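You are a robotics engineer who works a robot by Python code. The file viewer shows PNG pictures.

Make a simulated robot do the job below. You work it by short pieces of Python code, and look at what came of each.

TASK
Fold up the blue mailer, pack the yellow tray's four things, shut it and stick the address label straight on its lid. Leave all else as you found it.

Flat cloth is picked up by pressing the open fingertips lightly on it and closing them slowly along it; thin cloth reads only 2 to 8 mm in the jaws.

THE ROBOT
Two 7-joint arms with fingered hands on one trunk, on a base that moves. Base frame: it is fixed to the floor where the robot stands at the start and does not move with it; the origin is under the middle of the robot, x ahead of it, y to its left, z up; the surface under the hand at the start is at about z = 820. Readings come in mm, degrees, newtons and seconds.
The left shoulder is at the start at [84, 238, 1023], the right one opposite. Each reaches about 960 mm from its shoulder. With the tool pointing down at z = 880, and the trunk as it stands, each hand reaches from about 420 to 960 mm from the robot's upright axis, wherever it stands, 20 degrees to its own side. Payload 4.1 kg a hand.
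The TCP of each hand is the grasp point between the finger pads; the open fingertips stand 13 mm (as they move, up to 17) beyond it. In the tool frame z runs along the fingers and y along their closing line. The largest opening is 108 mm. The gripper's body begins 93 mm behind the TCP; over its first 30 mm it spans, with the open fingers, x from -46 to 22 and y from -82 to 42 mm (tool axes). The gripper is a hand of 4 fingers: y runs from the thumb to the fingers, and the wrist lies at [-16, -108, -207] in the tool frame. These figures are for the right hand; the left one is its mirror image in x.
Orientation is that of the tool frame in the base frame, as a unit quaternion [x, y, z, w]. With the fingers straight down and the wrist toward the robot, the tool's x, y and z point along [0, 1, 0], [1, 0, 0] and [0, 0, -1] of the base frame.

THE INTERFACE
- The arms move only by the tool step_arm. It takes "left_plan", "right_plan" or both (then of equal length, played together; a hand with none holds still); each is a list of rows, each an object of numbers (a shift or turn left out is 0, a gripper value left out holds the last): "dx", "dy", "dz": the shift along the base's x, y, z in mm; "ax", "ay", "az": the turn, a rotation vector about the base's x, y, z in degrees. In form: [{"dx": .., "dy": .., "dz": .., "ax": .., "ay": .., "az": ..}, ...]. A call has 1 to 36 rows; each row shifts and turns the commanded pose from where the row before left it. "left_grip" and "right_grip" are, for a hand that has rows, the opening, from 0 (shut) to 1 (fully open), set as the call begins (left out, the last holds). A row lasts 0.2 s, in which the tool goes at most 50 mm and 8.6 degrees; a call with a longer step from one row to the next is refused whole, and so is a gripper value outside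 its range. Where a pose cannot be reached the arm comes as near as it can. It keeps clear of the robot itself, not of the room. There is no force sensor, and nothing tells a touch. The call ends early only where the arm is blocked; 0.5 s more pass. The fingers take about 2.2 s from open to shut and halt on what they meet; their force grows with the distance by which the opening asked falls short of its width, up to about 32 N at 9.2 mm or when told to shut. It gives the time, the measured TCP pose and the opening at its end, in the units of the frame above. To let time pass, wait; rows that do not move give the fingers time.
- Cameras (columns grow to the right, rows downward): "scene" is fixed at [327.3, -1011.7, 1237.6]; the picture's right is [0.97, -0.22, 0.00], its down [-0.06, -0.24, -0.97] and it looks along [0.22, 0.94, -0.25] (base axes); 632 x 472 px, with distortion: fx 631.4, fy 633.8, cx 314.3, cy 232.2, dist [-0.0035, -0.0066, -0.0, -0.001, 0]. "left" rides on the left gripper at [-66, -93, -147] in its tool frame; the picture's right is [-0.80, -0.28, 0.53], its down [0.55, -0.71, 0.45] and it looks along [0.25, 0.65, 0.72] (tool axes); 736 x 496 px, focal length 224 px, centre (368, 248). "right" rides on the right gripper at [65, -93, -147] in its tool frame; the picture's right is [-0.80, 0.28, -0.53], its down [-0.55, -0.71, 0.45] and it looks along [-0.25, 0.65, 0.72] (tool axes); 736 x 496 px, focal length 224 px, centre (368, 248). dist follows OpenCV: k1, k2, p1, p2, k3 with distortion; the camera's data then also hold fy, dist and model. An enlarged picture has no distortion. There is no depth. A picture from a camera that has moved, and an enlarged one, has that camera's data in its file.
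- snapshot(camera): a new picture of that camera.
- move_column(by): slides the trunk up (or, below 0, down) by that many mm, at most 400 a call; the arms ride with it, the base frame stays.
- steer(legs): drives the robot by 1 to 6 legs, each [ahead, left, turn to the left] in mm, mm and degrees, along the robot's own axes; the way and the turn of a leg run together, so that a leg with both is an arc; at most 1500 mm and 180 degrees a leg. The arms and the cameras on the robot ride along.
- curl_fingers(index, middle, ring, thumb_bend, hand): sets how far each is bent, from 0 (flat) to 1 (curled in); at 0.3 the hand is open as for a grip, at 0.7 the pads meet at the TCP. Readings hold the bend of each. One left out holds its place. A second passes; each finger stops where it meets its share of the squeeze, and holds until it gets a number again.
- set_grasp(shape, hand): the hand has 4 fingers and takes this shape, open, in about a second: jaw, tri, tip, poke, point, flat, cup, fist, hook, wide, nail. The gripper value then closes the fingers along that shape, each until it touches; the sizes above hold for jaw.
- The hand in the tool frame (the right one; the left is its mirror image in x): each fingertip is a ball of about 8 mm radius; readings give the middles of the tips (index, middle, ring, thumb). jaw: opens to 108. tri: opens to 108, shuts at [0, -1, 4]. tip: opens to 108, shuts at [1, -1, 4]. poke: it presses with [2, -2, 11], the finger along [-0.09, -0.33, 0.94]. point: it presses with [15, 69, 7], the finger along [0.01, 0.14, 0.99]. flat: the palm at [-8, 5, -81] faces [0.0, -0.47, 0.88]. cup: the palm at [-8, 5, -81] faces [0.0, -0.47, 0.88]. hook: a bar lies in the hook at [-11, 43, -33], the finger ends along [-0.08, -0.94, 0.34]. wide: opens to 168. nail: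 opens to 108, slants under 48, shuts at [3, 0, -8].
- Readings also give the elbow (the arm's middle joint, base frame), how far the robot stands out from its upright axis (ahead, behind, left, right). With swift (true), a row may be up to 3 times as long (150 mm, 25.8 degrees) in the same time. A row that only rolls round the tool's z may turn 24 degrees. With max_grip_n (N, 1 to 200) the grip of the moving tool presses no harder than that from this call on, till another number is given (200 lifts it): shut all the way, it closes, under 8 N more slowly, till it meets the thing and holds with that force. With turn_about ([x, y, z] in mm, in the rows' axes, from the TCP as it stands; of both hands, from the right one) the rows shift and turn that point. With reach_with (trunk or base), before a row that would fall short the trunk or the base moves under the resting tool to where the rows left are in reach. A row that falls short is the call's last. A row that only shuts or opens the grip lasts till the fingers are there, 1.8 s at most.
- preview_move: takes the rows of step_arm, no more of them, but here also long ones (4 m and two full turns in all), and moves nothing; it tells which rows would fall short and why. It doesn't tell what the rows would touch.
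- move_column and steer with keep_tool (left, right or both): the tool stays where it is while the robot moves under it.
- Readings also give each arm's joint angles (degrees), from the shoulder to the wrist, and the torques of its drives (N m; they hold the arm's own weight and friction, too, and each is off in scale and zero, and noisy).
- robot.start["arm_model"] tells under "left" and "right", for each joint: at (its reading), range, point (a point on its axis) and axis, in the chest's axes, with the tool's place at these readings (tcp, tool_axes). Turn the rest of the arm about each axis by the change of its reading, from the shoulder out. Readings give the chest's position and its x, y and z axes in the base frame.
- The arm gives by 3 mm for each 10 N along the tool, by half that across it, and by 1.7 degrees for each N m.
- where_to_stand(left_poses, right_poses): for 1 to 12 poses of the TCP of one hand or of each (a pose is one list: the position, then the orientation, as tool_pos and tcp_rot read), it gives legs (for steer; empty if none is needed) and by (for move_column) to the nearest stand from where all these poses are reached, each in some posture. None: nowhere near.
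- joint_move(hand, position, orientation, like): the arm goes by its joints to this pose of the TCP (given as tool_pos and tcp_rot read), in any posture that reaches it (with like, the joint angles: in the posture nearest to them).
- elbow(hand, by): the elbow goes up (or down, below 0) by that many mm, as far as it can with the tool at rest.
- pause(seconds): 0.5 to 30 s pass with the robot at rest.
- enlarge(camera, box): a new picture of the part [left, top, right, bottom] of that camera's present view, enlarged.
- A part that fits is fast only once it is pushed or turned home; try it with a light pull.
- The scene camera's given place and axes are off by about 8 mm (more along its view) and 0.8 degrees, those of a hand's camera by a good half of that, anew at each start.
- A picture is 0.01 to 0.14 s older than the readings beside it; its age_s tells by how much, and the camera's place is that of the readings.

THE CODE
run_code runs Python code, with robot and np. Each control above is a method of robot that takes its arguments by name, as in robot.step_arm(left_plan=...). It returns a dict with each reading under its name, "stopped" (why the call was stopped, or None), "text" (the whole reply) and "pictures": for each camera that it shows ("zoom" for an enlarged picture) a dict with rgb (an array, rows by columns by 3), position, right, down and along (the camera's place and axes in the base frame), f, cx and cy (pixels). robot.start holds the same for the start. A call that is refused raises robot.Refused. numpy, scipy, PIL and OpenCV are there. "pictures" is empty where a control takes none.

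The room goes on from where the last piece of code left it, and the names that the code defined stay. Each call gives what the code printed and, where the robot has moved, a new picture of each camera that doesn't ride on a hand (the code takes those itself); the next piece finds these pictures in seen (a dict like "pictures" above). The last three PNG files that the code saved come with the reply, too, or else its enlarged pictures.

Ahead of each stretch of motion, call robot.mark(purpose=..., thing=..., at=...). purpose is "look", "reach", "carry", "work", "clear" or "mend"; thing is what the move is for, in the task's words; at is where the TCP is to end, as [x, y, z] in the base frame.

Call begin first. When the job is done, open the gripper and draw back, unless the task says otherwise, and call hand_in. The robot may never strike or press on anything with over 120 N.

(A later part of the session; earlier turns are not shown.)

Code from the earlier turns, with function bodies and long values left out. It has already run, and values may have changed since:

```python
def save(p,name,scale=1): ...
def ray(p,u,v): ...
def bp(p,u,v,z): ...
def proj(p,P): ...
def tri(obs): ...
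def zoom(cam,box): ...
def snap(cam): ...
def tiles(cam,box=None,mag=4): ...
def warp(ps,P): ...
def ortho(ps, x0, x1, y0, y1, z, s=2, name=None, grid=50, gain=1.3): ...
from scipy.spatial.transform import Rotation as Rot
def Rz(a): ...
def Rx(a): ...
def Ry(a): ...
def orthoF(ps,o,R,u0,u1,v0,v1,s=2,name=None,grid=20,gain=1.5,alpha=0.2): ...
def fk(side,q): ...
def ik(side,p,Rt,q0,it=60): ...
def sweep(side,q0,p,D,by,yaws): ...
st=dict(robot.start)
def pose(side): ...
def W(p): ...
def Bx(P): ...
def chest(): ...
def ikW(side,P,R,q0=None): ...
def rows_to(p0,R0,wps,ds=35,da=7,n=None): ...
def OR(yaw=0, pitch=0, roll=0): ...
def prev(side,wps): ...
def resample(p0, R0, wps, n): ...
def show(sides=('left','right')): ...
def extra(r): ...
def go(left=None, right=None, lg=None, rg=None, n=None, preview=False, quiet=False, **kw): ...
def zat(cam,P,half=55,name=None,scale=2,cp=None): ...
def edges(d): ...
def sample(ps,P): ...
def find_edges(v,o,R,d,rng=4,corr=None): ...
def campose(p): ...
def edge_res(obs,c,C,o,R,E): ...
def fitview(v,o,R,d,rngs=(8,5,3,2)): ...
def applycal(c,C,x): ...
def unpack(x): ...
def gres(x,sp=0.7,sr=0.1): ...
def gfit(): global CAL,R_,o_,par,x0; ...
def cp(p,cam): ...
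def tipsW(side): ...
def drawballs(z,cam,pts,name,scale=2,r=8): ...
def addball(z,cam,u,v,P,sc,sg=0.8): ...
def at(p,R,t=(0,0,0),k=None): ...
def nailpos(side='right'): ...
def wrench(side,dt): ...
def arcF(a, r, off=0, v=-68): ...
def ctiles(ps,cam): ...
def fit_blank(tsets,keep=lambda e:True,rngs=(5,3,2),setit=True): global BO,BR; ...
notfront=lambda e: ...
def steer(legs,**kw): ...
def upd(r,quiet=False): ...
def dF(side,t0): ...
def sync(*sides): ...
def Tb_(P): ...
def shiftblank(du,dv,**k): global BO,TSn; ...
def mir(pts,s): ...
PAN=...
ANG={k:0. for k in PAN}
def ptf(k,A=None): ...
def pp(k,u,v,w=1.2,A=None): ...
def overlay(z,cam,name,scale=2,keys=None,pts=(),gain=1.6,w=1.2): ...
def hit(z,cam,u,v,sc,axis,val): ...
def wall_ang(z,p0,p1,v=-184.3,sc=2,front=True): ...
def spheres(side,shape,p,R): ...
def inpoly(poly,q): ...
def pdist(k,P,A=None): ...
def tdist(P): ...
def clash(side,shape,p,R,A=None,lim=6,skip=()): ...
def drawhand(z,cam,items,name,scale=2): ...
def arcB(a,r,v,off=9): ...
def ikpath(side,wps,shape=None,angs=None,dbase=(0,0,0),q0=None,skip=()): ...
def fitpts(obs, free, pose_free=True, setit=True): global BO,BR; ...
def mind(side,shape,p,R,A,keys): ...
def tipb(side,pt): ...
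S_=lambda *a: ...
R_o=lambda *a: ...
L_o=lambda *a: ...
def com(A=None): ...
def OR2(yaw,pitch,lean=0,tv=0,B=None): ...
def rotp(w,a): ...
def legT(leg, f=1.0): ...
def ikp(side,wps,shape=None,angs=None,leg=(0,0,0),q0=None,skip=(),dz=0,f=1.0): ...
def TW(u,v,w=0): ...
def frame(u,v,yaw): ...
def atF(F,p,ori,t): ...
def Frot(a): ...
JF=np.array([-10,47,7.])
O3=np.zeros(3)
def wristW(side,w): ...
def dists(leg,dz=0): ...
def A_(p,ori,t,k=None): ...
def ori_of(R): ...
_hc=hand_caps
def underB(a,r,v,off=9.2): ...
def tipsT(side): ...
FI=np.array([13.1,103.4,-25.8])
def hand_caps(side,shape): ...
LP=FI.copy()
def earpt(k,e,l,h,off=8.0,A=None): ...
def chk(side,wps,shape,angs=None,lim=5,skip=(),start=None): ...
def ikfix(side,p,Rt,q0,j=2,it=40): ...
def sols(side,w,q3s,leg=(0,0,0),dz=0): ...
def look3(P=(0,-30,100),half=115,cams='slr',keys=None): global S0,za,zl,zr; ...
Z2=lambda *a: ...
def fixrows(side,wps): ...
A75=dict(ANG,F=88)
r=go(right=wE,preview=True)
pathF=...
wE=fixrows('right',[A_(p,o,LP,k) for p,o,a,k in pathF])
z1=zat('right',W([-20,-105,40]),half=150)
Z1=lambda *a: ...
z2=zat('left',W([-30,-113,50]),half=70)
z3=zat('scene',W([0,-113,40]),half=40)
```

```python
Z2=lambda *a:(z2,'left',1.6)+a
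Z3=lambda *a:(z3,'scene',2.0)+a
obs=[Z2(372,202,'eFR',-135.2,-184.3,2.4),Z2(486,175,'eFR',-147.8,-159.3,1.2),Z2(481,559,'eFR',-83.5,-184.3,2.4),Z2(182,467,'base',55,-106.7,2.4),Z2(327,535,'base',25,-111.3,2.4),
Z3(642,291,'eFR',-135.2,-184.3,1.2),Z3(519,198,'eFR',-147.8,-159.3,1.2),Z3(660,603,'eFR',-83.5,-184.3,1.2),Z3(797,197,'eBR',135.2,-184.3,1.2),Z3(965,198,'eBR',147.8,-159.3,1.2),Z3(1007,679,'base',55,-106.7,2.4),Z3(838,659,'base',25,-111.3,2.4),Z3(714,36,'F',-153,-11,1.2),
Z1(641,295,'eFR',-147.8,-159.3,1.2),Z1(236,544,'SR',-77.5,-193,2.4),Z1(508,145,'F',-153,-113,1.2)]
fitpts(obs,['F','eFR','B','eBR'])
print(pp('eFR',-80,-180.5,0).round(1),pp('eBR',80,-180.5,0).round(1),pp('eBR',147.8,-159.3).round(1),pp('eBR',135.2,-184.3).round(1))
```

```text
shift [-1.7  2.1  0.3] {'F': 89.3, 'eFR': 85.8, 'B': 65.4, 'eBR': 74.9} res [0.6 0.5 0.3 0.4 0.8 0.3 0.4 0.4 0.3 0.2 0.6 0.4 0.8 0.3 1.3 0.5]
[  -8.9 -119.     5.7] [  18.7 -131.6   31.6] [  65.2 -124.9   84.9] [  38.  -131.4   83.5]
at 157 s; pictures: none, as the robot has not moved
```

```python
def jsweep(side,q0,q1,shape,n=12):
    c,C=chest();oth='left' if side=='right' else 'right'
    So=spheres(oth,'jaw',*pose(oth));Po=np.array([s[0] for s in So]);ro=np.array([s[1] for s in So])
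    for t in np.linspace(0,1,n+1):
        q=np.array(q0)+t*(np.array(q1)-np.array(q0));P,R,pts,axs=fk(side,q);P=c+C@P;R=C@R
        S=spheres(side,shape,P,R);Ps=np.array([s[0] for s in S]);rs=np.array([s[1] for s in S])
        dm=(np.linalg.norm(Ps[:,None]-Po[None],axis=2)-rs[:,None]-ro[None]).min()
        dd={k:(pdist(k,Ps)-rs).min() for k in PAN};dd['table']=(tdist(Ps)-rs).min();k=min(dd,key=dd.get)
        print(round(t,2),'tcp',Bx(P).round().astype(int),'elbT',Tb_(c+C@pts[3]).round().astype(int),'wrT',Tb_(c+C@pts[5]).round().astype(int),k,round(dd[k]),'other',round(dm))
sync('right')
w0=A_([-25,-225,85],(90,10),LP)
q0=ikp('right',[w0],'long')
w1=A_([-12,-116-200,25],(90,58),JF)
ss=sols('right',w1,(-115,-100,-90,-75))
for s in ss: print(s)
q1=[s[0] for s in ss if s[0][2]==-90 and s[0][5]<0][0]
jsweep('right',q0,q1,'long')
```

```text
[ -12 -322   42] [  62   57  -72  136 -147   60 -117] e 0.0 mg 8 elbT [-351. -480.  294.] 
([51, 53, -115, 136, 106, 75, -67], 8, [-389, -485, 211])
([47, 53, -115, 114, -84, -72, 135], 30, [-404, -487, 192])
([38, 57, -100, 137, 105, 63, -70], 7, [-447, -515, 182])
([36, 55, -100, 114, -89, -61, 134], 30, [-456, -511, 166])
([30, 58, -90, 137, 105, 55, -72], 7, [-484, -526, 163])
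([28, 56, -90, 114, -93, -53, 134], 30, [-491, -519, 149])
([18, 57, -75, 137, 105, 44, -75], 7, [-541, -531, 135])
([17, 55, -75, 114, -98, -42, 135], 30, [-544, -522, 122])
0.0 tcp [ -12 -322   42] elbT [-351 -480  294] wrT [-376 -153  227] IR 67 other 213
0.08 tcp [ -62 -332   32] elbT [-359 -484  279] wrT [-378 -158  208] IR 54 other 222
0.17 tcp [-102 -338   36] elbT [-367 -488  264] wrT [-382 -163  190] IR 29 other 235
0.25 tcp [-129 -338   49] elbT [-377 -492  250] wrT [-386 -168  172] IR 2 other 255
0.33 tcp [-140 -333   63] elbT [-387 -496  236] wrT [-391 -173  153] IR 9 other 282
0.42 tcp [-138 -326   73] elbT [-397 -499  223] wrT [-397 -178  135] IR 46 other 305
0.5 tcp [-125 -319   75] elbT [-409 -503  211] wrT [-404 -184  117] IR 70 other 310
0.58 tcp [-108 -315   68] elbT [-421 -506  198] wrT [-413 -189   98] IR 75 other 316
0.67 tcp [ -90 -315   53] elbT [-434 -509  187] wrT [-422 -195   80] IR 74 other 314
0.75 tcp [ -73 -319   35] elbT [-448 -512  176] wrT [-432 -201   61] IR 73 other 300
0.83 tcp [ -58 -326   17] elbT [-462 -515  166] wrT [-444 -207   43] IR 72 other 279
0.92 tcp [ -43 -336    1] elbT [-476 -517  157] wrT [-457 -213   24] IR 70 other 274
1.0 tcp [ -25 -348  -12] elbT [-492 -519  148] wrT [-472 -220    6] IR 73 other 299
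at 157 s; pictures: none, as the robot has not moved
```

```python
def jmin(side,q0,q1,shape,n=16):
    c,C=chest();m=1e9
    for t in np.linspace(0,1,n+1):
        q=np.array(q0)+t*(np.array(q1)-np.array(q0));P,R,pts,axs=fk(side,q);P=c+C@P;R=C@R
        S=spheres(side,shape,P,R);Ps=np.array([s[0] for s in S]);rs=np.array([s[1] for s in S])
        m=min(m,min([(pdist(k,Ps)-rs).min() for k in PAN]+[(tdist(Ps)-rs).min()]))
    return round(m)
for p0,o0 in [([-25,-200,115],(92,18)),([-10,-215,125],(95,25)),([0,-230,130],(98,30))]:
    w0=A_(p0,o0,LP);q0=ikp('right',[w0],'long')
    for x,z,p in [(-200,70,55),(-195,100,52),(-210,45,58)]:
        w1=A_([-12,-116+x,z],(90,p),JF);ss=[s for s in sols('right',w1,(-90,)) if s[0][5]<0 and s[0][4]<0]
        print('   ',x,z,p,ss[0] if ss else None,jmin('right',q0,ss[0][0],'long') if ss else '')
```

```text
[  -9 -290   59] [  55   56  -65  134 -151   56 -122] e 0.0 mg 10 elbT [-366. -487.  264.] 
    -200 70 55 ([31, 60, -90, 124, -83, -51, 125], 20, [-486, -534, 174]) 27
    -195 100 52 ([33, 62, -90, 131, -73, -50, 116], 13, [-478, -539, 191]) 46
    -210 45 58 ([28, 58, -90, 118, -91, -53, 132], 26, [-495, -530, 161]) 11
[  10 -296   58] [  41   59  -53  133 -151   44 -134] e 0.0 mg 11 elbT [-425. -521.  221.] 
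    -200 70 55 ([31, 60, -90, 124, -83, -51, 125], 20, [-486, -534, 174]) 38
    -195 100 52 ([33, 62, -90, 131, -73, -50, 116], 13, [-478, -539, 191]) 62
    -210 45 58 ([28, 58, -90, 118, -91, -53, 132], 26, [-495, -530, 161]) 16
[  24 -304   56] [  34   62  -48  131 -149   33 -142] e 0.0 mg 13 elbT [-462. -540.  210.] 
    -200 70 55 ([31, 60, -90, 124, -83, -51, 125], 20, [-486, -534, 174]) 42
    -195 100 52 ([33, 62, -90, 131, -73, -50, 116], 13, [-478, -539, 191]) 69
    -210 45 58 ([28, 58, -90, 118, -91, -53, 132], 26, [-495, -530, 161]) 20
at 157 s; pictures: none, as the robot has not moved
```

```python
wE=fixrows('right',[A_([-20,-175,75],(92,8),LP),A_([-10,-215,125],(95,25),LP)])
chk('right',wE,'long',lim=12)
r=go(right=wE,preview=True)
w1=A_([-12,-116-195,100],(90,52),JF)
if 'every row is in reach' in r['text']:
    robot.mark(purpose='reach',thing='blue mailer: right side panel',at=list(w1[0]))
    go(right=wE)
    q1=[s for s in sols('right',w1,(-90,)) if s[0][5]<0 and s[0][4]<0][0][0]
    m=jmin('right',st['right_joint angles'],q1,'long');print('sweep clearance',m)
    if m>35:
        r=upd(robot.joint_move(hand='right',position=[float(x) for x in w1[0]],orientation=[float(x) for x in Rot.from_matrix(w1[1]).as_quat()],like=[float(x) for x in q1]))
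        print(r['stopped']);sync('right');show()
        upd(robot.set_grasp(shape='jaw',hand='right'))
        look3(P=(-20,-130,60),half=125)
```

```text
0 [  -3 -273   35] wr 355 
1 [  10 -296   58] wr 323 
every row is in reach
right fingertips at the last pose, as now bent (base frame): [[281.0, 522.0, 946.0], [232.0, 414.0, 930.0], [243.0, 401.0, 935.0], [252.0, 484.0, 927.0]]
  >> right joints allow a turn about the tool's z of: [30.0, -120.0]
right box [   9.9 -295.9   57.6] err [-0.4  0.5 -0.3] [-0. -0. -0.] w 35.4 q [58, 63, -73, 136, -164, 44, -112]
   tips [[-10.2, -214.2, 126.2], [23.3, -327.9, 110.7], [39.9, -331.0, 115.2], [-7.1, -262.1, 106.8]]
sweep clearance 42
None
left box [-72.6  18.7  39.8] err [ 2.  -0.4  3.5] [ 0.2 -0.2 -0.1] w 0.2 q [39, 45, -31, 103, 67, -72, -9]
   tips [[-67.9, 10.4, 35.5], [-67.7, 30.7, 37.0], [-66.9, 46.6, 41.1], [-80.7, 18.7, 37.4]]
right box [ -22.2 -344.8   66.9] err [0. 0. 0.] [0. 0. 0.] w 35.4 q [28, 62, -84, 130, -73, -47, 115]
   tips [[-35.1, -302.2, 165.8], [-11.4, -398.5, 99.1], [4.9, -404.5, 101.0], [-36.2, -336.1, 126.7]]
at 164 s; pictures: scene, a.png, r.png, l.png
```

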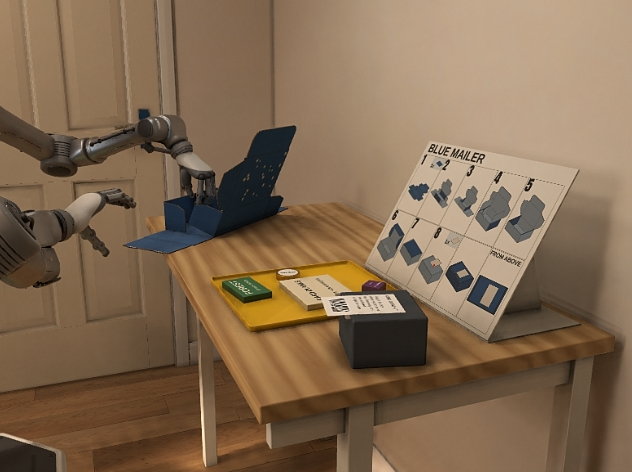

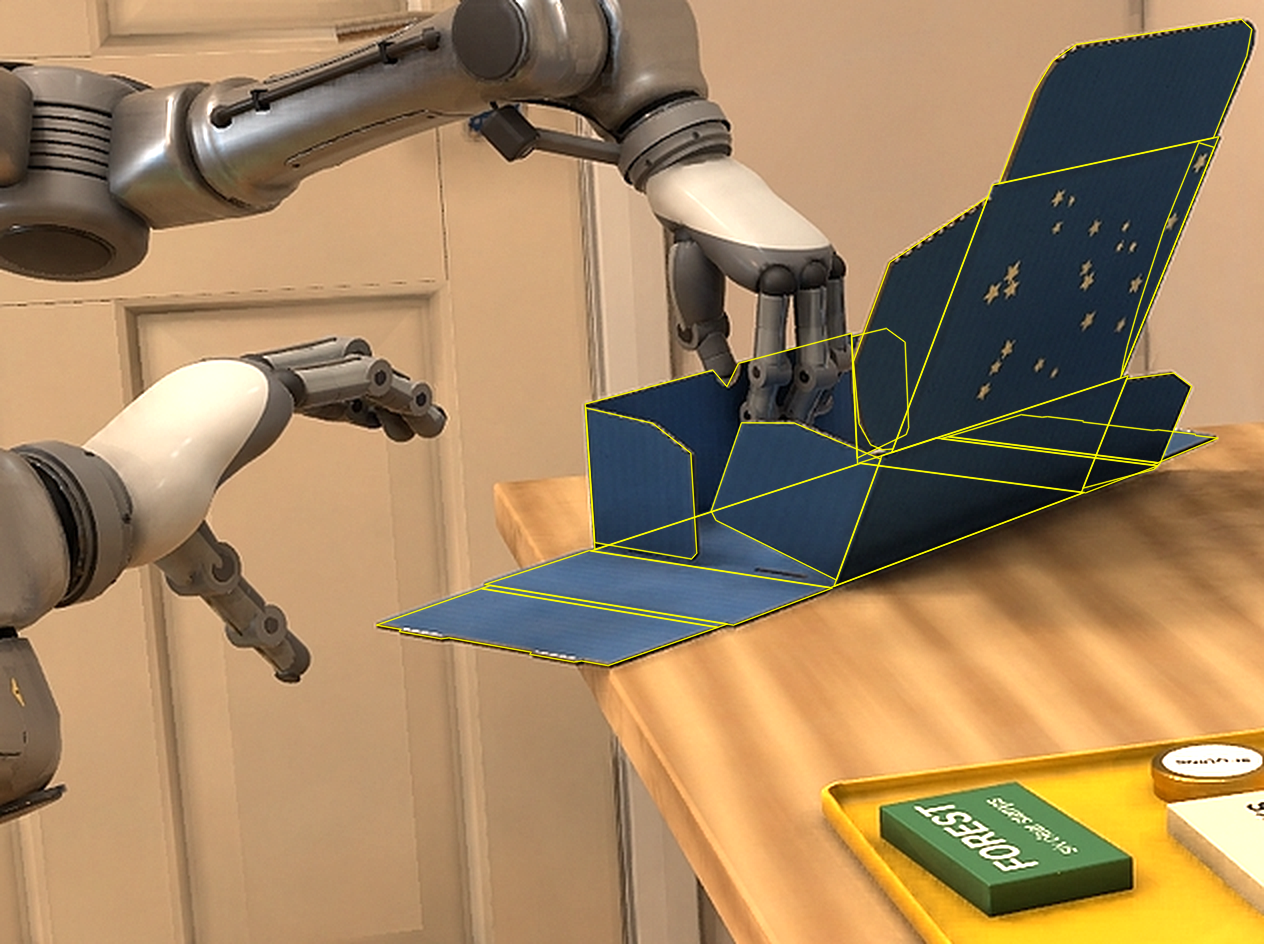

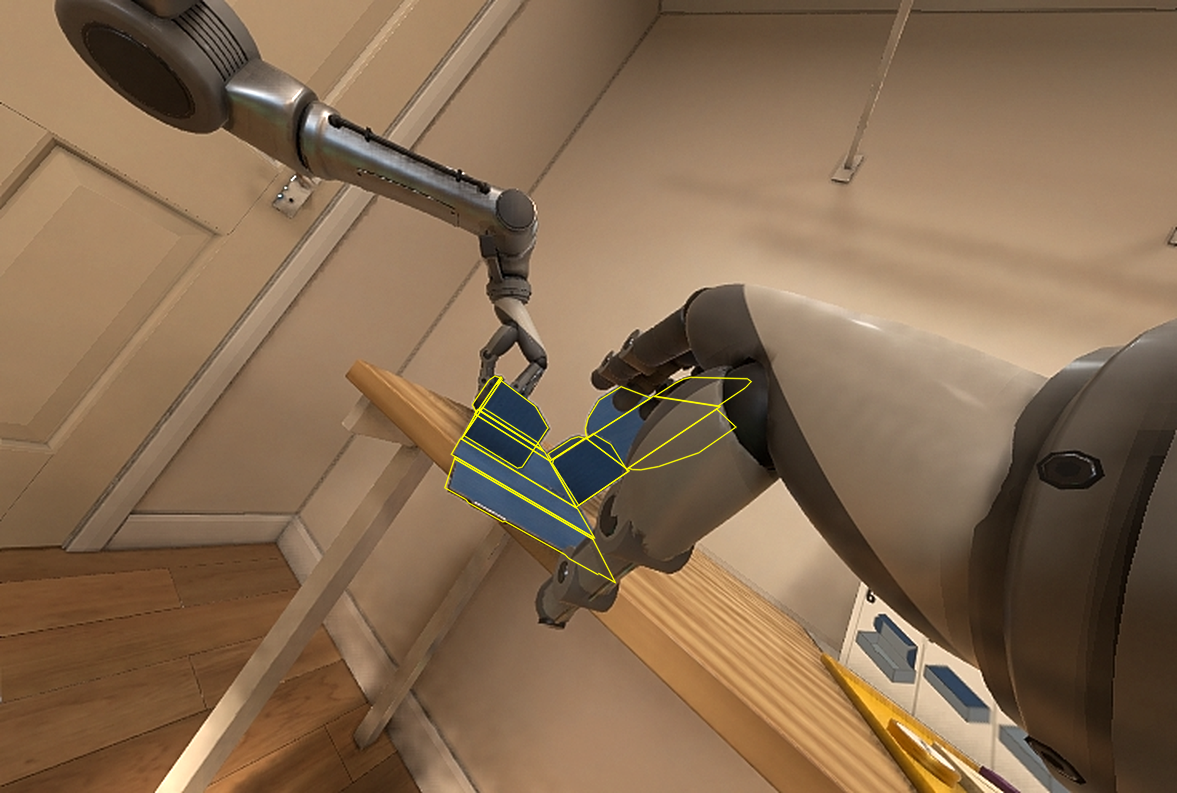

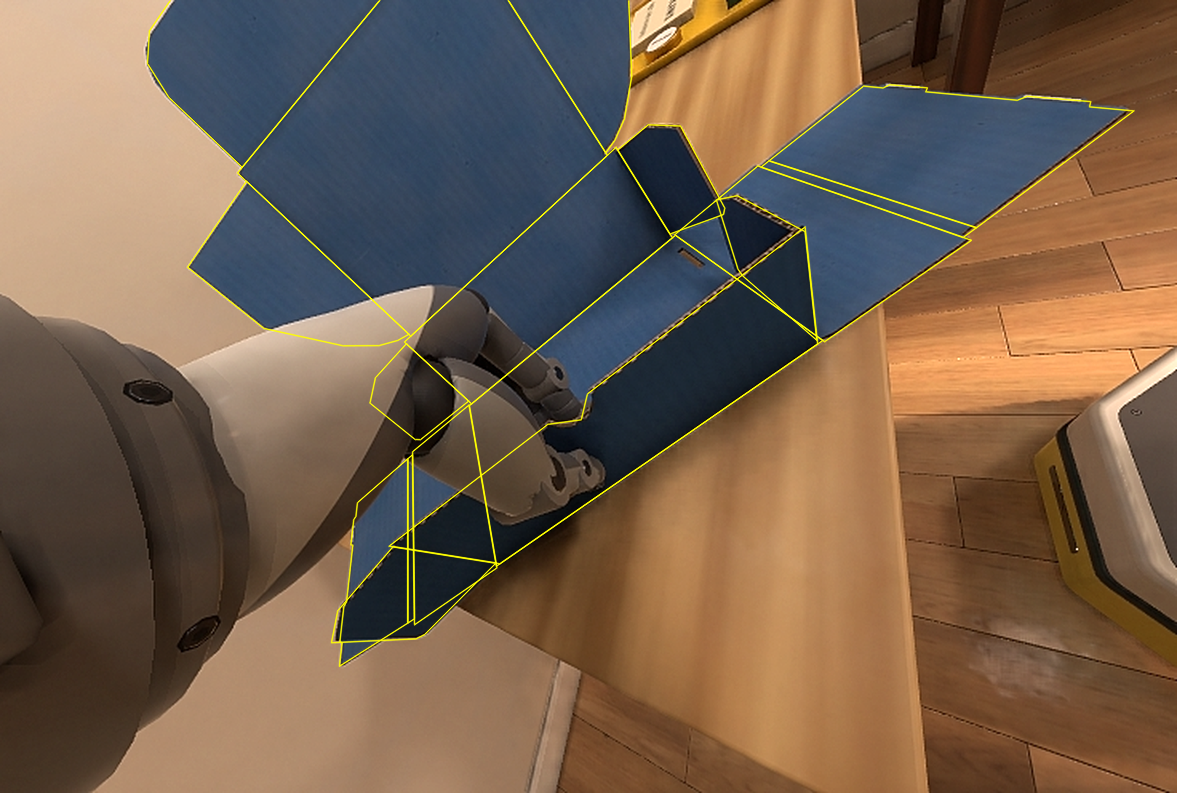

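```python
from scipy.optimize import minimize
def jaw2d(g):
    # side view of the jaw (tool y,z): finger chain and thumb chain
    f=lambda a,b,c:np.array(a)*g*(2*g-1)+np.array(b)*4*g*(1-g)+np.array(c)*(1-g)*(1-2*g)
    Fg=[np.array([38,-90.]),f((68,-48),(56,-42),(43,-40)),f((68,-18),(48,-12),(25,-13)),f((62,4),(35,7),(8,4))]
    Tg=[np.array([-38,-100.]),f((-52,-50),(-44,-48),(-34,-46)),f((-60,-19),(-42,-17),(-22,-17)),f((-61,2),(-35,5),(-9,3))]
    return Fg,Tg
_hc3=hand_caps
def hand_caps(side,shape):
    if not isinstance(shape,float): return _hc3(side,shape)
    m=np.array([1 if side=='right' else -1,1,1.]);Fg,Tg=jaw2d(shape)
    C=[c for c in _hc(side,'point') if c[3] in('palm','wrist','cam')]
    for x0,x1,dz,n in ((8,9,0,'index'),(-14,-10,0,'middle'),(-35,-28,-4,'ring')):
        P=[np.array([x0+(x1-x0)*min(i,2)/2,p[0],p[1]+dz])*m for i,p in enumerate(Fg)]
        C+=[(P[i],P[i+1],9 if i<2 else 8,n) for i in range(3)]
    P=[np.array([x,p[0],p[1]])*m for x,p in zip((4,0,-2,1-8*shape),Tg)]
    C+=[(P[0],P[1],15,'thumb'),(P[1],P[2],9,'thumb'),(P[2],P[3],8,'thumb')]
    return C
def chain(t):
    a=np.radians(np.cumsum(t));P=[np.array([0,1.2])]
    for L,b in zip((77,6.7,74),a): P.append(P[-1]+L*np.array([-np.cos(b),np.sin(b)]))
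    return np.array(P)
def segd(P,a,b):
    t=np.clip((P-a)@(b-a)/((b-a)@(b-a)),0,1);return np.linalg.norm(P-a-t[:,None]*(b-a),axis=1),t
def hand2d(Fp,p,g):
    Fg,Tg=jaw2d(g);c,s=np.cos(np.radians(p)),np.sin(np.radians(p));M=np.array([[c,s],[s,-c]])
    pts=lambda G:np.vstack([np.linspace(G[i],G[i+1],8) for i in range(3)])
    return [(pts(G)-Fg[3])@M.T+Fp for G in (Fg,Tg)]
def Ecr(t): t=np.abs(t);return np.where(t<57,t*t/2,57*57/2+57*(t-57)+0.16*(t-57)**2)+11*np.sqrt(t*t+1)
def sim2d(poses,t=np.zeros(3),n=14):
    for (F0_,p0,g0),(F1_,p1,g1) in zip(poses[:-1],poses[1:]):
        for s in np.linspace(0,1,n+1)[1:]:
            H=hand2d(np.array(F0_)*(1-s)+np.array(F1_)*s,p0+(p1-p0)*s,g0+(g1-g0)*s);Hp=np.vstack(H)
            def E(t):
                P=chain(t);d=np.min([segd(Hp,P[i],P[i+1])[0] for i in range(3)],axis=0)
                return Ecr(t).sum()+60*(np.maximum(0,8.7-d)**2).sum()+300*max(0,t[0]-91)**2+300*min(0,t[0])**2
            for it in range(6): t=minimize(E,t,method='L-BFGS-B',bounds=[(x-2.5,x+2.5) for x in t]).x
        P=chain(t);dF_,tt=segd(H[0],P[2],P[3]);i=dF_.argmin();dT,tT=segd(H[1],P[0],P[1]);j=dT.argmin()
        print(np.round(F1_),p1,g1,'ang',t.round(),'sum',round(t.sum()),'tip',P[3].round(),'H3',P[2].round(1),'fing d',round(tt[i]*74),'gap',round(dF_[i]-8),'(pt',i,') thumb r',round(tT[j]*77),'gap',round(dT[j]-8))
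    return t
def pol(R,a): return (-R*np.cos(np.radians(a)),R*np.sin(np.radians(a)))
ps=[((-184,-12),62,.68),((-156,-36),68,.68),((-128,-40),70,.68),(pol(127,0),70,.68),(pol(126,20),70,.68),(pol(125,40),70,.68),(pol(123,58),70,.68),(pol(121,75),70,.68),(pol(120,90),68,.68),(pol(119,100),60,.68),((41,112),50,.68)]
tS=sim2d(ps)
```

```text
[-156  -36] 68 0.68 ang [0. 0. 0.] sum 0 tip [-158.    1.] H3 [-83.7   1.2] fing d 74 gap 15 (pt 15 ) thumb r 77 gap 157
[-128  -40] 70 0.68 ang [0. 0. 0.] sum 0 tip [-158.    1.] H3 [-83.7   1.2] fing d 74 gap 6 (pt 9 ) thumb r 77 gap 142
[-127.    0.] 70 0.68 ang [10.  2.  1.] sum 13 tip [-154.   34.] H3 [-82.3  16.5] fing d 74 gap 1 (pt 11 ) thumb r 77 gap 121
[-118.   43.] 70 0.68 ang [23.  5.  4.] sum 32 tip [-139.   74.] H3 [-76.7  34.5] fing d 62 gap 1 (pt 15 ) thumb r 77 gap 99
[-96.  80.] 70 0.68 ang [39.  8.  5.] sum 52 tip [-110.  113.] H3 [-64.7  54.2] fing d 40 gap 1 (pt 23 ) thumb r 77 gap 78
[-65. 104.] 70 0.68 ang [53. 14. 10.] sum 77 tip [-65. 141.] H3 [-48.7  69. ] fing d 38 gap 0 (pt 23 ) thumb r 75 gap 58
[-31. 117.] 70 0.68 ang [69. 17. 13.] sum 99 tip [-17. 153.] H3 [-28.5  79.6] fing d 36 gap 0 (pt 23 ) thumb r 54 gap 40
[ -0. 120.] 68 0.68 ang [82. 20. 15.] sum 117 tip [ 25. 150.] H3 [-8.8 84.1] fing d 36 gap 0 (pt 23 ) thumb r 41 gap 22
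[ 21. 117.] 60 0.68 ang [91. 22. 17.] sum 130 tip [ 52. 141.] H3 [ 4.  84.4] fing d 36 gap 0 (pt 23 ) thumb r 39 gap 18
[ 41 112] 50 0.68 ang [78. 42. 38.] sum 159 tip [ 57. 109.] H3 [-12.2  82.4] fing d 60 gap 0 (pt 23 ) thumb r 47 gap 1
at 164 s; pictures: none, as the robot has not moved
```

```python
G=0.68
def JFg(g): return np.r_[-10,jaw2d(g)[0][3]]
def sideR(x,z,p,g=G,u=-10,k=2,lean=0): return A_([u,-116+x,z],(90,p,lean),JFg(g),k)
ps=[((-186,30),58,G),((-182,-22),63,G),((-156,-38),68,G),((-130,-30),70,G),(pol(127,5),70,G),(pol(127,25),70,G),(pol(127,45),70,G),(pol(127,62),70,G),(pol(127,78),69,G),(pol(126,90),65,G)]
tS=sim2d(ps[1:])
wS=fixrows('right',[sideR(*F_,p,u=-12) for F_,p,g in ps])
chk('right',wS,G,lim=10,skip=('SR','sR','IR'))
chk('right',wS[:3],G,lim=8)
r=go(right=wS,preview=True)
```

```text
[-156  -38] 68 0.68 ang [0. 0. 0.] sum 0 tip [-158.    1.] H3 [-83.7   1.2] fing d 74 gap 17 (pt 15 ) thumb r 77 gap 158
[-130  -30] 70 0.68 ang [1. 0. 0.] sum 1 tip [-158.    4.] H3 [-83.7   2.2] fing d 74 gap 1 (pt 11 ) thumb r 77 gap 135
[-127.   11.] 70 0.68 ang [13.  2.  2.] sum 18 tip [-152.   44.] H3 [-81.3  20.9] fing d 74 gap 1 (pt 11 ) thumb r 77 gap 116
[-115.   54.] 70 0.68 ang [26.  7.  5.] sum 38 tip [-133.   84.] H3 [-74.9  38.4] fing d 63 gap 1 (pt 15 ) thumb r 77 gap 93
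[-90.  90.] 70 0.68 ang [42. 10.  7.] sum 60 tip [-99. 122.] H3 [-61.3  58.1] fing d 42 gap 0 (pt 23 ) thumb r 77 gap 72
[-60. 112.] 70 0.68 ang [54. 17. 13.] sum 84 tip [-54. 144.] H3 [-47.1  70.1] fing d 43 gap 0 (pt 23 ) thumb r 76 gap 50
[-26. 124.] 69 0.68 ang [66. 22. 18.] sum 107 tip [-10. 149.] H3 [-31.3  78.3] fing d 45 gap 0 (pt 23 ) thumb r 62 gap 31
[ -0. 126.] 65 0.68 ang [73. 28. 24.] sum 125 tip [ 21. 142.] H3 [-21.2  81.4] fing d 49 gap 0 (pt 23 ) thumb r 55 gap 17
0 [ -22 -331   -4] wr 403 
1 [ -22 -324  -59] wr 474 
2 [ -22 -295  -77] wr 519 
3 [ -22 -268  -70] wr 531 
4 [ -22 -264  -29] wr 495 
5 [ -22 -253   14] wr 464 
6 [ -22 -227   50] wr 447 
7 [ -22 -197   72] wr 447 
8 [ -22 -165   85] wr 456 
9 [ -22 -141   88] wr 459 
0 [ -22 -331   -4] wr 403 
1 [ -22 -324  -59] wr 474 
2 [ -22 -295  -77] wr 519 
every row is in reach
right fingertips at the last pose, as now bent (base frame): [[331.0, 613.0, 963.0], [345.0, 599.0, 961.0], [358.0, 586.0, 964.0], [309.0, 562.0, 854.0]]
at 164 s; pictures: scene
```

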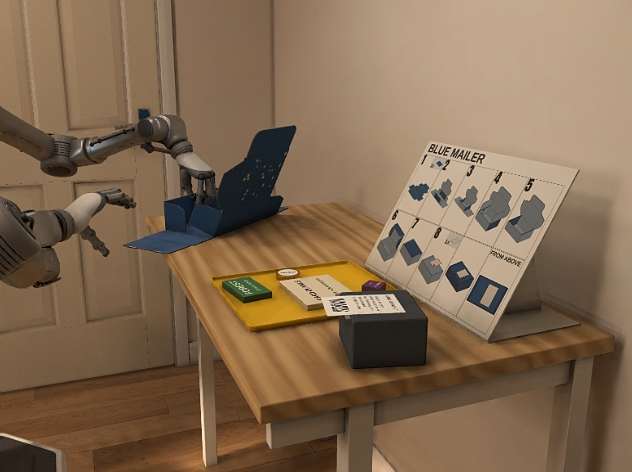

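```python
robot.mark(purpose='work',thing='blue mailer: raise the right side wall',at=list(wS[-2][0]))
go(right=wS[:-1],rg=G)
ANG.update(SR=66,sR=22,IR=18)
print(tipsT('right'),tipb('left',O3))
look3(P=(0,-100,80),half=100)
```

```text
>> right joints allow a turn about the tool's z of: [120.0, -200.0]
right box [ -22.6 -165.4   85.3] err [-0.6 -0.8  0.5] [ 0.1 -0.1 -0. ] w 72.9 q [38, 39, -76, 102, -86, -45, 132]
   tips [[-30.9, -144.3, 124.6], [-12.4, -146.4, 124.9], [6.1, -149.2, 127.5], [-17.7, -178.5, 42.1]]
[[  8.3  44.3   5.7]
 [-10.2  43.8   3.7]
 [-28.7  45.2   0.1]
 [ -4.8 -45.    3.2]] [-72.7  19.1  39.7]
at 169 s; pictures: scene, a.png, r.png, l.png
```

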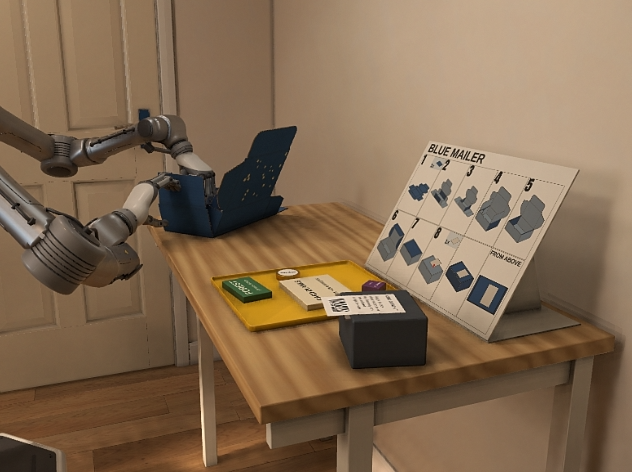

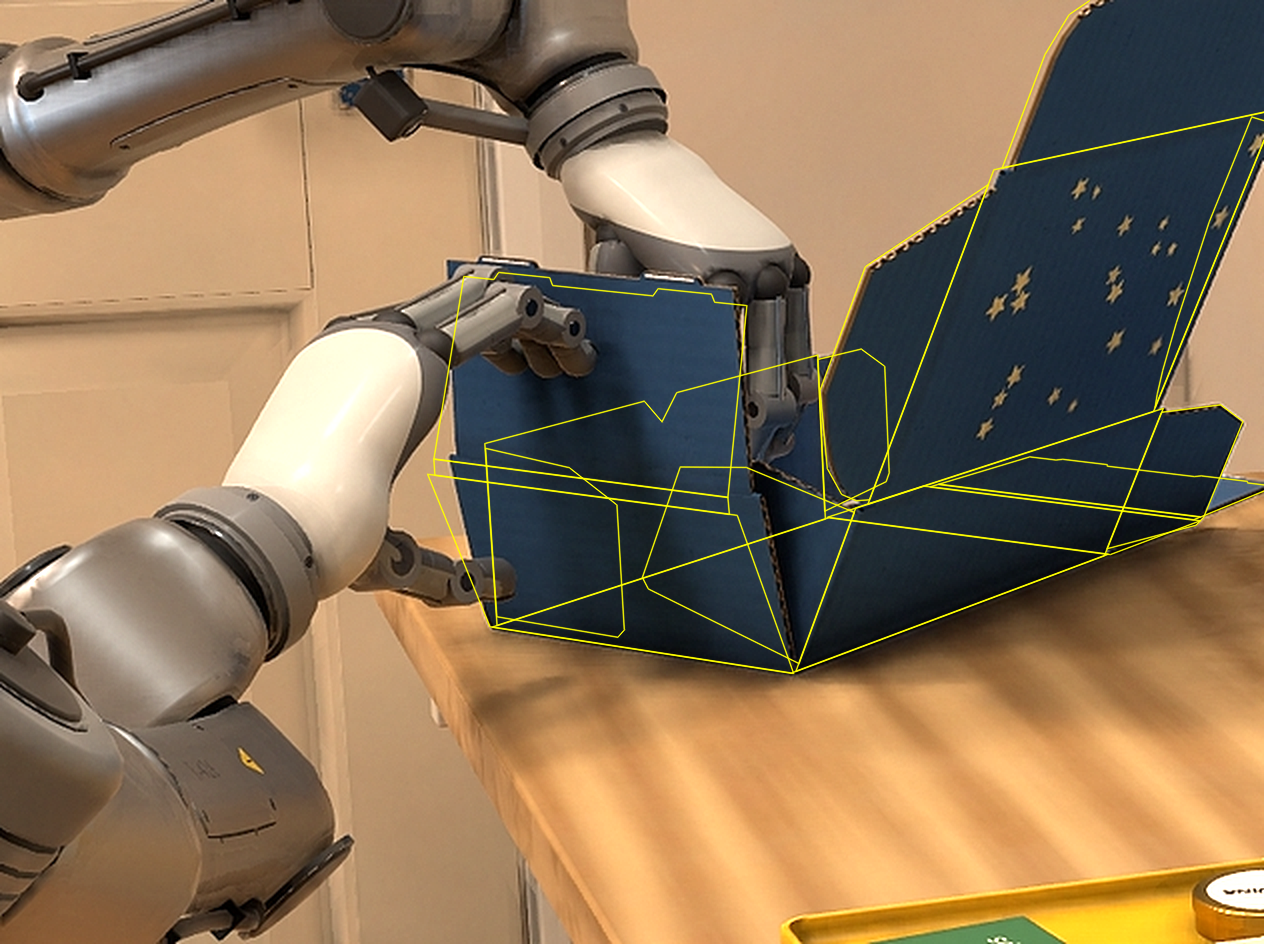

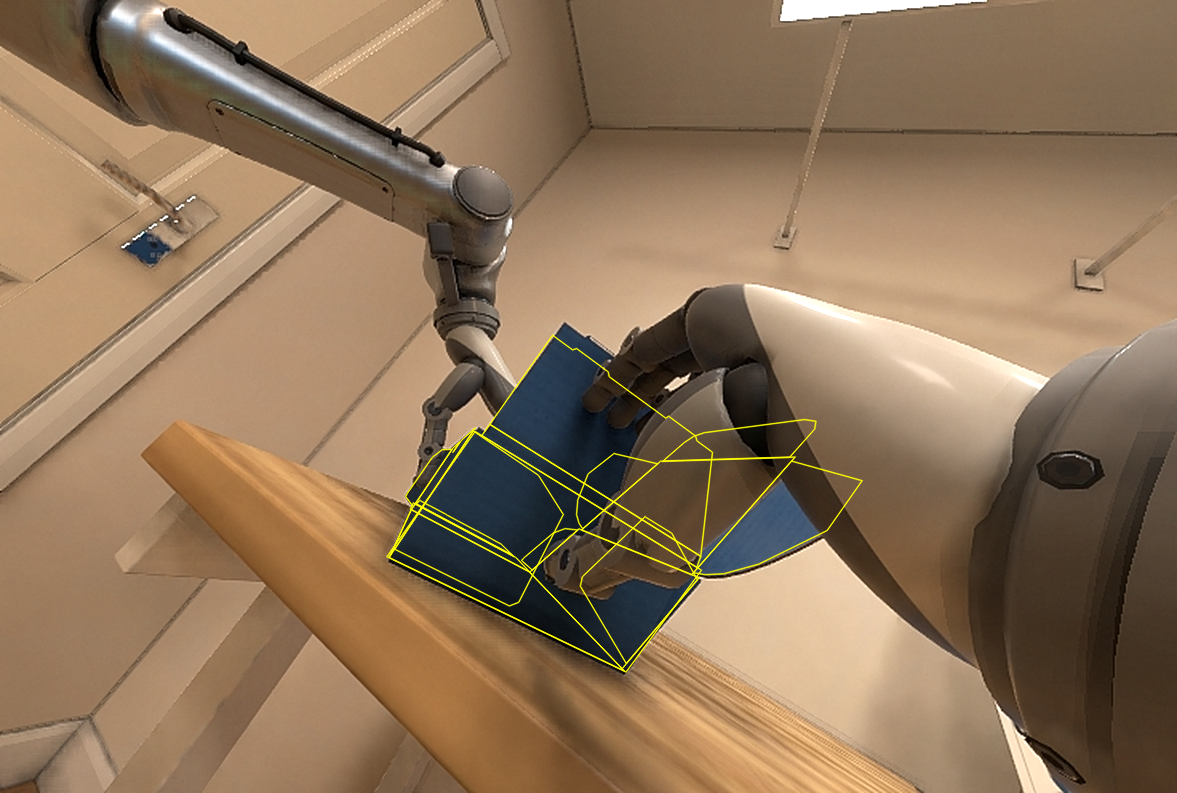

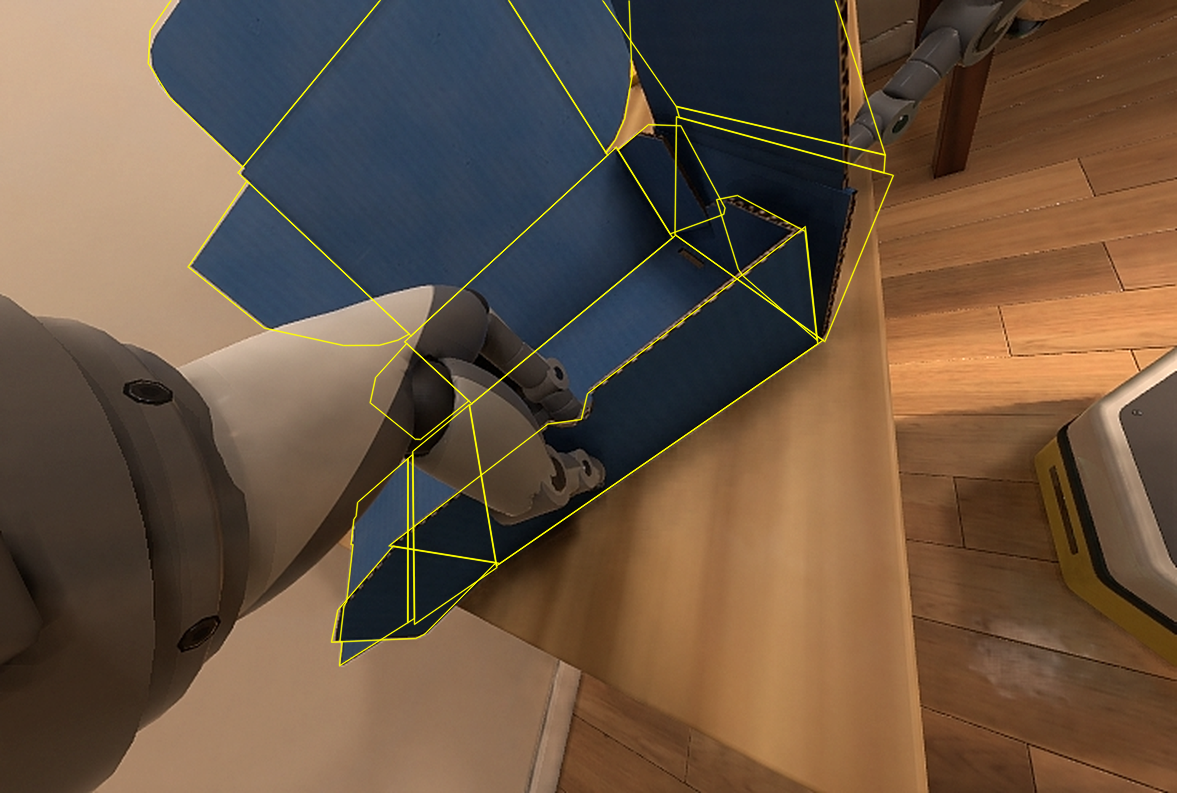

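```python
obs=[S_(447,261,'IR',-70.5,-273.8,0),S_(736,290,'IR',70.5,-273.8,0),S_(450,455,'SR',-77.5,-193,0),S_(758,493,'SR',77.5,-193,0),R_o(564,323,'IR',-70.5,-273.8,0),L_o(853,191,'SR',-77.5,-193,1.2),L_o(663,139,'eBR',135.2,-184.3,1.2),L_o(641,134,'eBR',147.8,-159.3,1.2),L_o(728,201,'eFR',-147.8,-159.3,1.2),S_(493,628,'base',-76.3,-116,0),S_(794,673,'base',76.3,-116,0),S_(868,268,'dR',271.8,-171.9,1.2),S_(1243,422,'eBL',135.2,184.3,1.2),L_o(189,267,'dL',271.8,171.9,1.2)]
fitpts(obs,['SR','sR','IR','eBR','eFR','B'])
z2=zat('left',W([20,-120,80]),half=100);overlay(z2,'left','l.png',scale=1.6,gain=2.5,keys=['eFR','SR','sR','IR','eBR','B'])
```

```text
shift [0.1 0.3 0.1] {'SR': 77.7, 'sR': -10.8, 'IR': 23.7, 'eBR': 83.9, 'eFR': 90.8, 'B': 65.1} res [0.8 0.9 0.5 1.2 0.6 0.3 0.4 1.2 0.1 0.6 1.  0.3 0.4 0.4]
at 169 s; pictures: l.png
```

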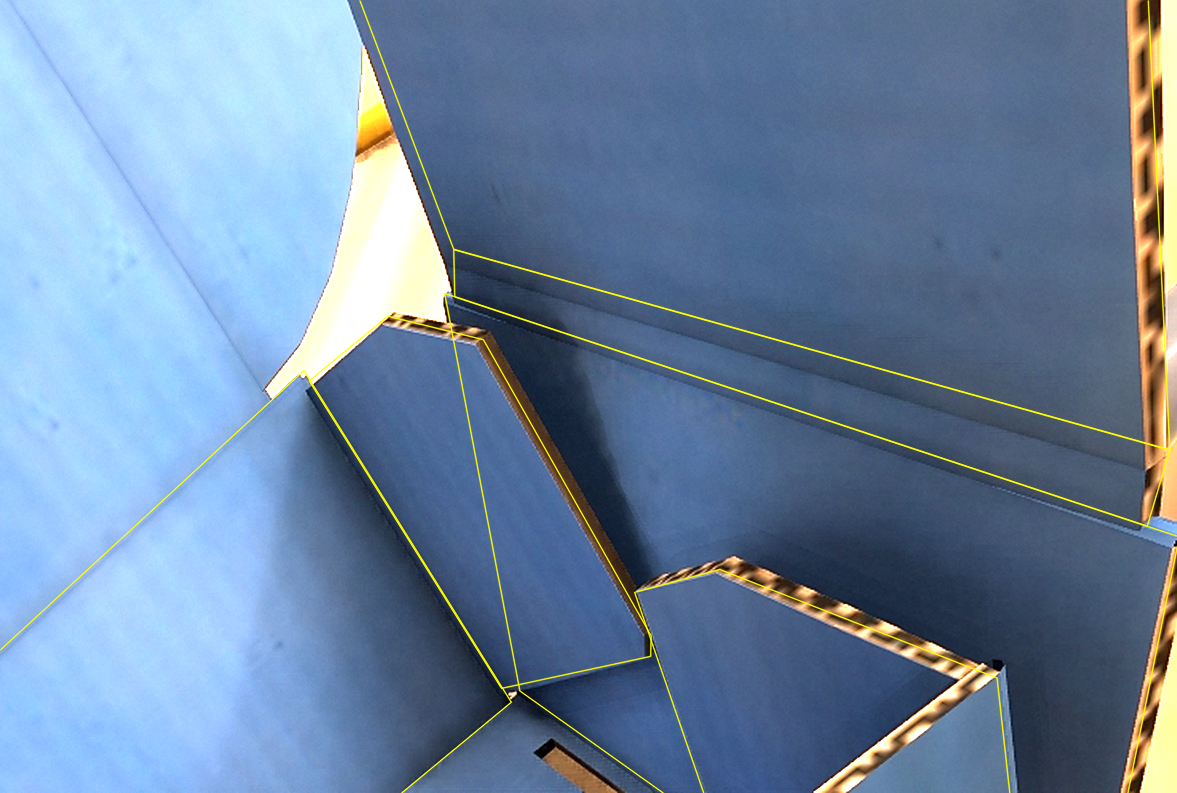

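```python
def JFg(g): return np.array([-10,8+53*g,4.0])
def ballS(th,dirn,d,off=8.7):
    ph=(dirn-th)/2;P=chain([th,ph,ph]);a=np.radians(dirn);t=np.array([-np.cos(a),np.sin(a)]);n=np.array([-t[1],t[0]])
    return P[2]+d*t+off*n
ANG.update(sR=6,IR=6,SR=77.5)
sync('right')
ps=[(ballS(77.5,110,40),65),(ballS(77.5,133,38),60),(ballS(77.5,156,36.5),54)];print(ps)
wS=fixrows('right',[sideR(*F_,p,u=-12) for F_,p in ps])
robot.mark(purpose='work',thing='blue mailer: roll the right inner wall over',at=list(wS[-1][0]))
go(right=wS)
ANG.update(SR=77.5,sR=39,IR=39)
print(tipsT('right'),tipb('left',O3))
look3(P=(0,-100,80),half=80,cams='sr')
z2=zat('left',W([10,-110,70]),half=130);overlay(z2,'left','l.png',scale=1.6,gain=2.5,keys=['eFR','SR','sR','IR','eBR','B'])
```

```text
[(array([-10.72216938, 123.62372741]), 65), (array([  4.64961934, 116.56369401]), 60), (array([ 16.15560969, 105.15148442]), 54)]
  >> right joints allow a turn about the tool's z of: [110.0, -150.0]
right box [ -21.1 -128.9   72.8] err [0.9 0.1 0.9] [ 0.1  0.1 -0.3] w 74.1 q [44, 37, -78, 105, -56, -41, 110]
   tips [[-29.8, -100.1, 105.9], [-10.5, -98.7, 108.5], [7.8, -102.5, 109.4], [-16.4, -152.7, 34.4]]
[[  8.9  43.7   3.9]
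 [-10.4  46.7   3.6]
 [-28.7  45.2   0.1]
 [ -4.8 -45.    3.2]] [-72.9  18.8  39.6]
at 170 s; pictures: scene, a.png, r.png, l.png
```

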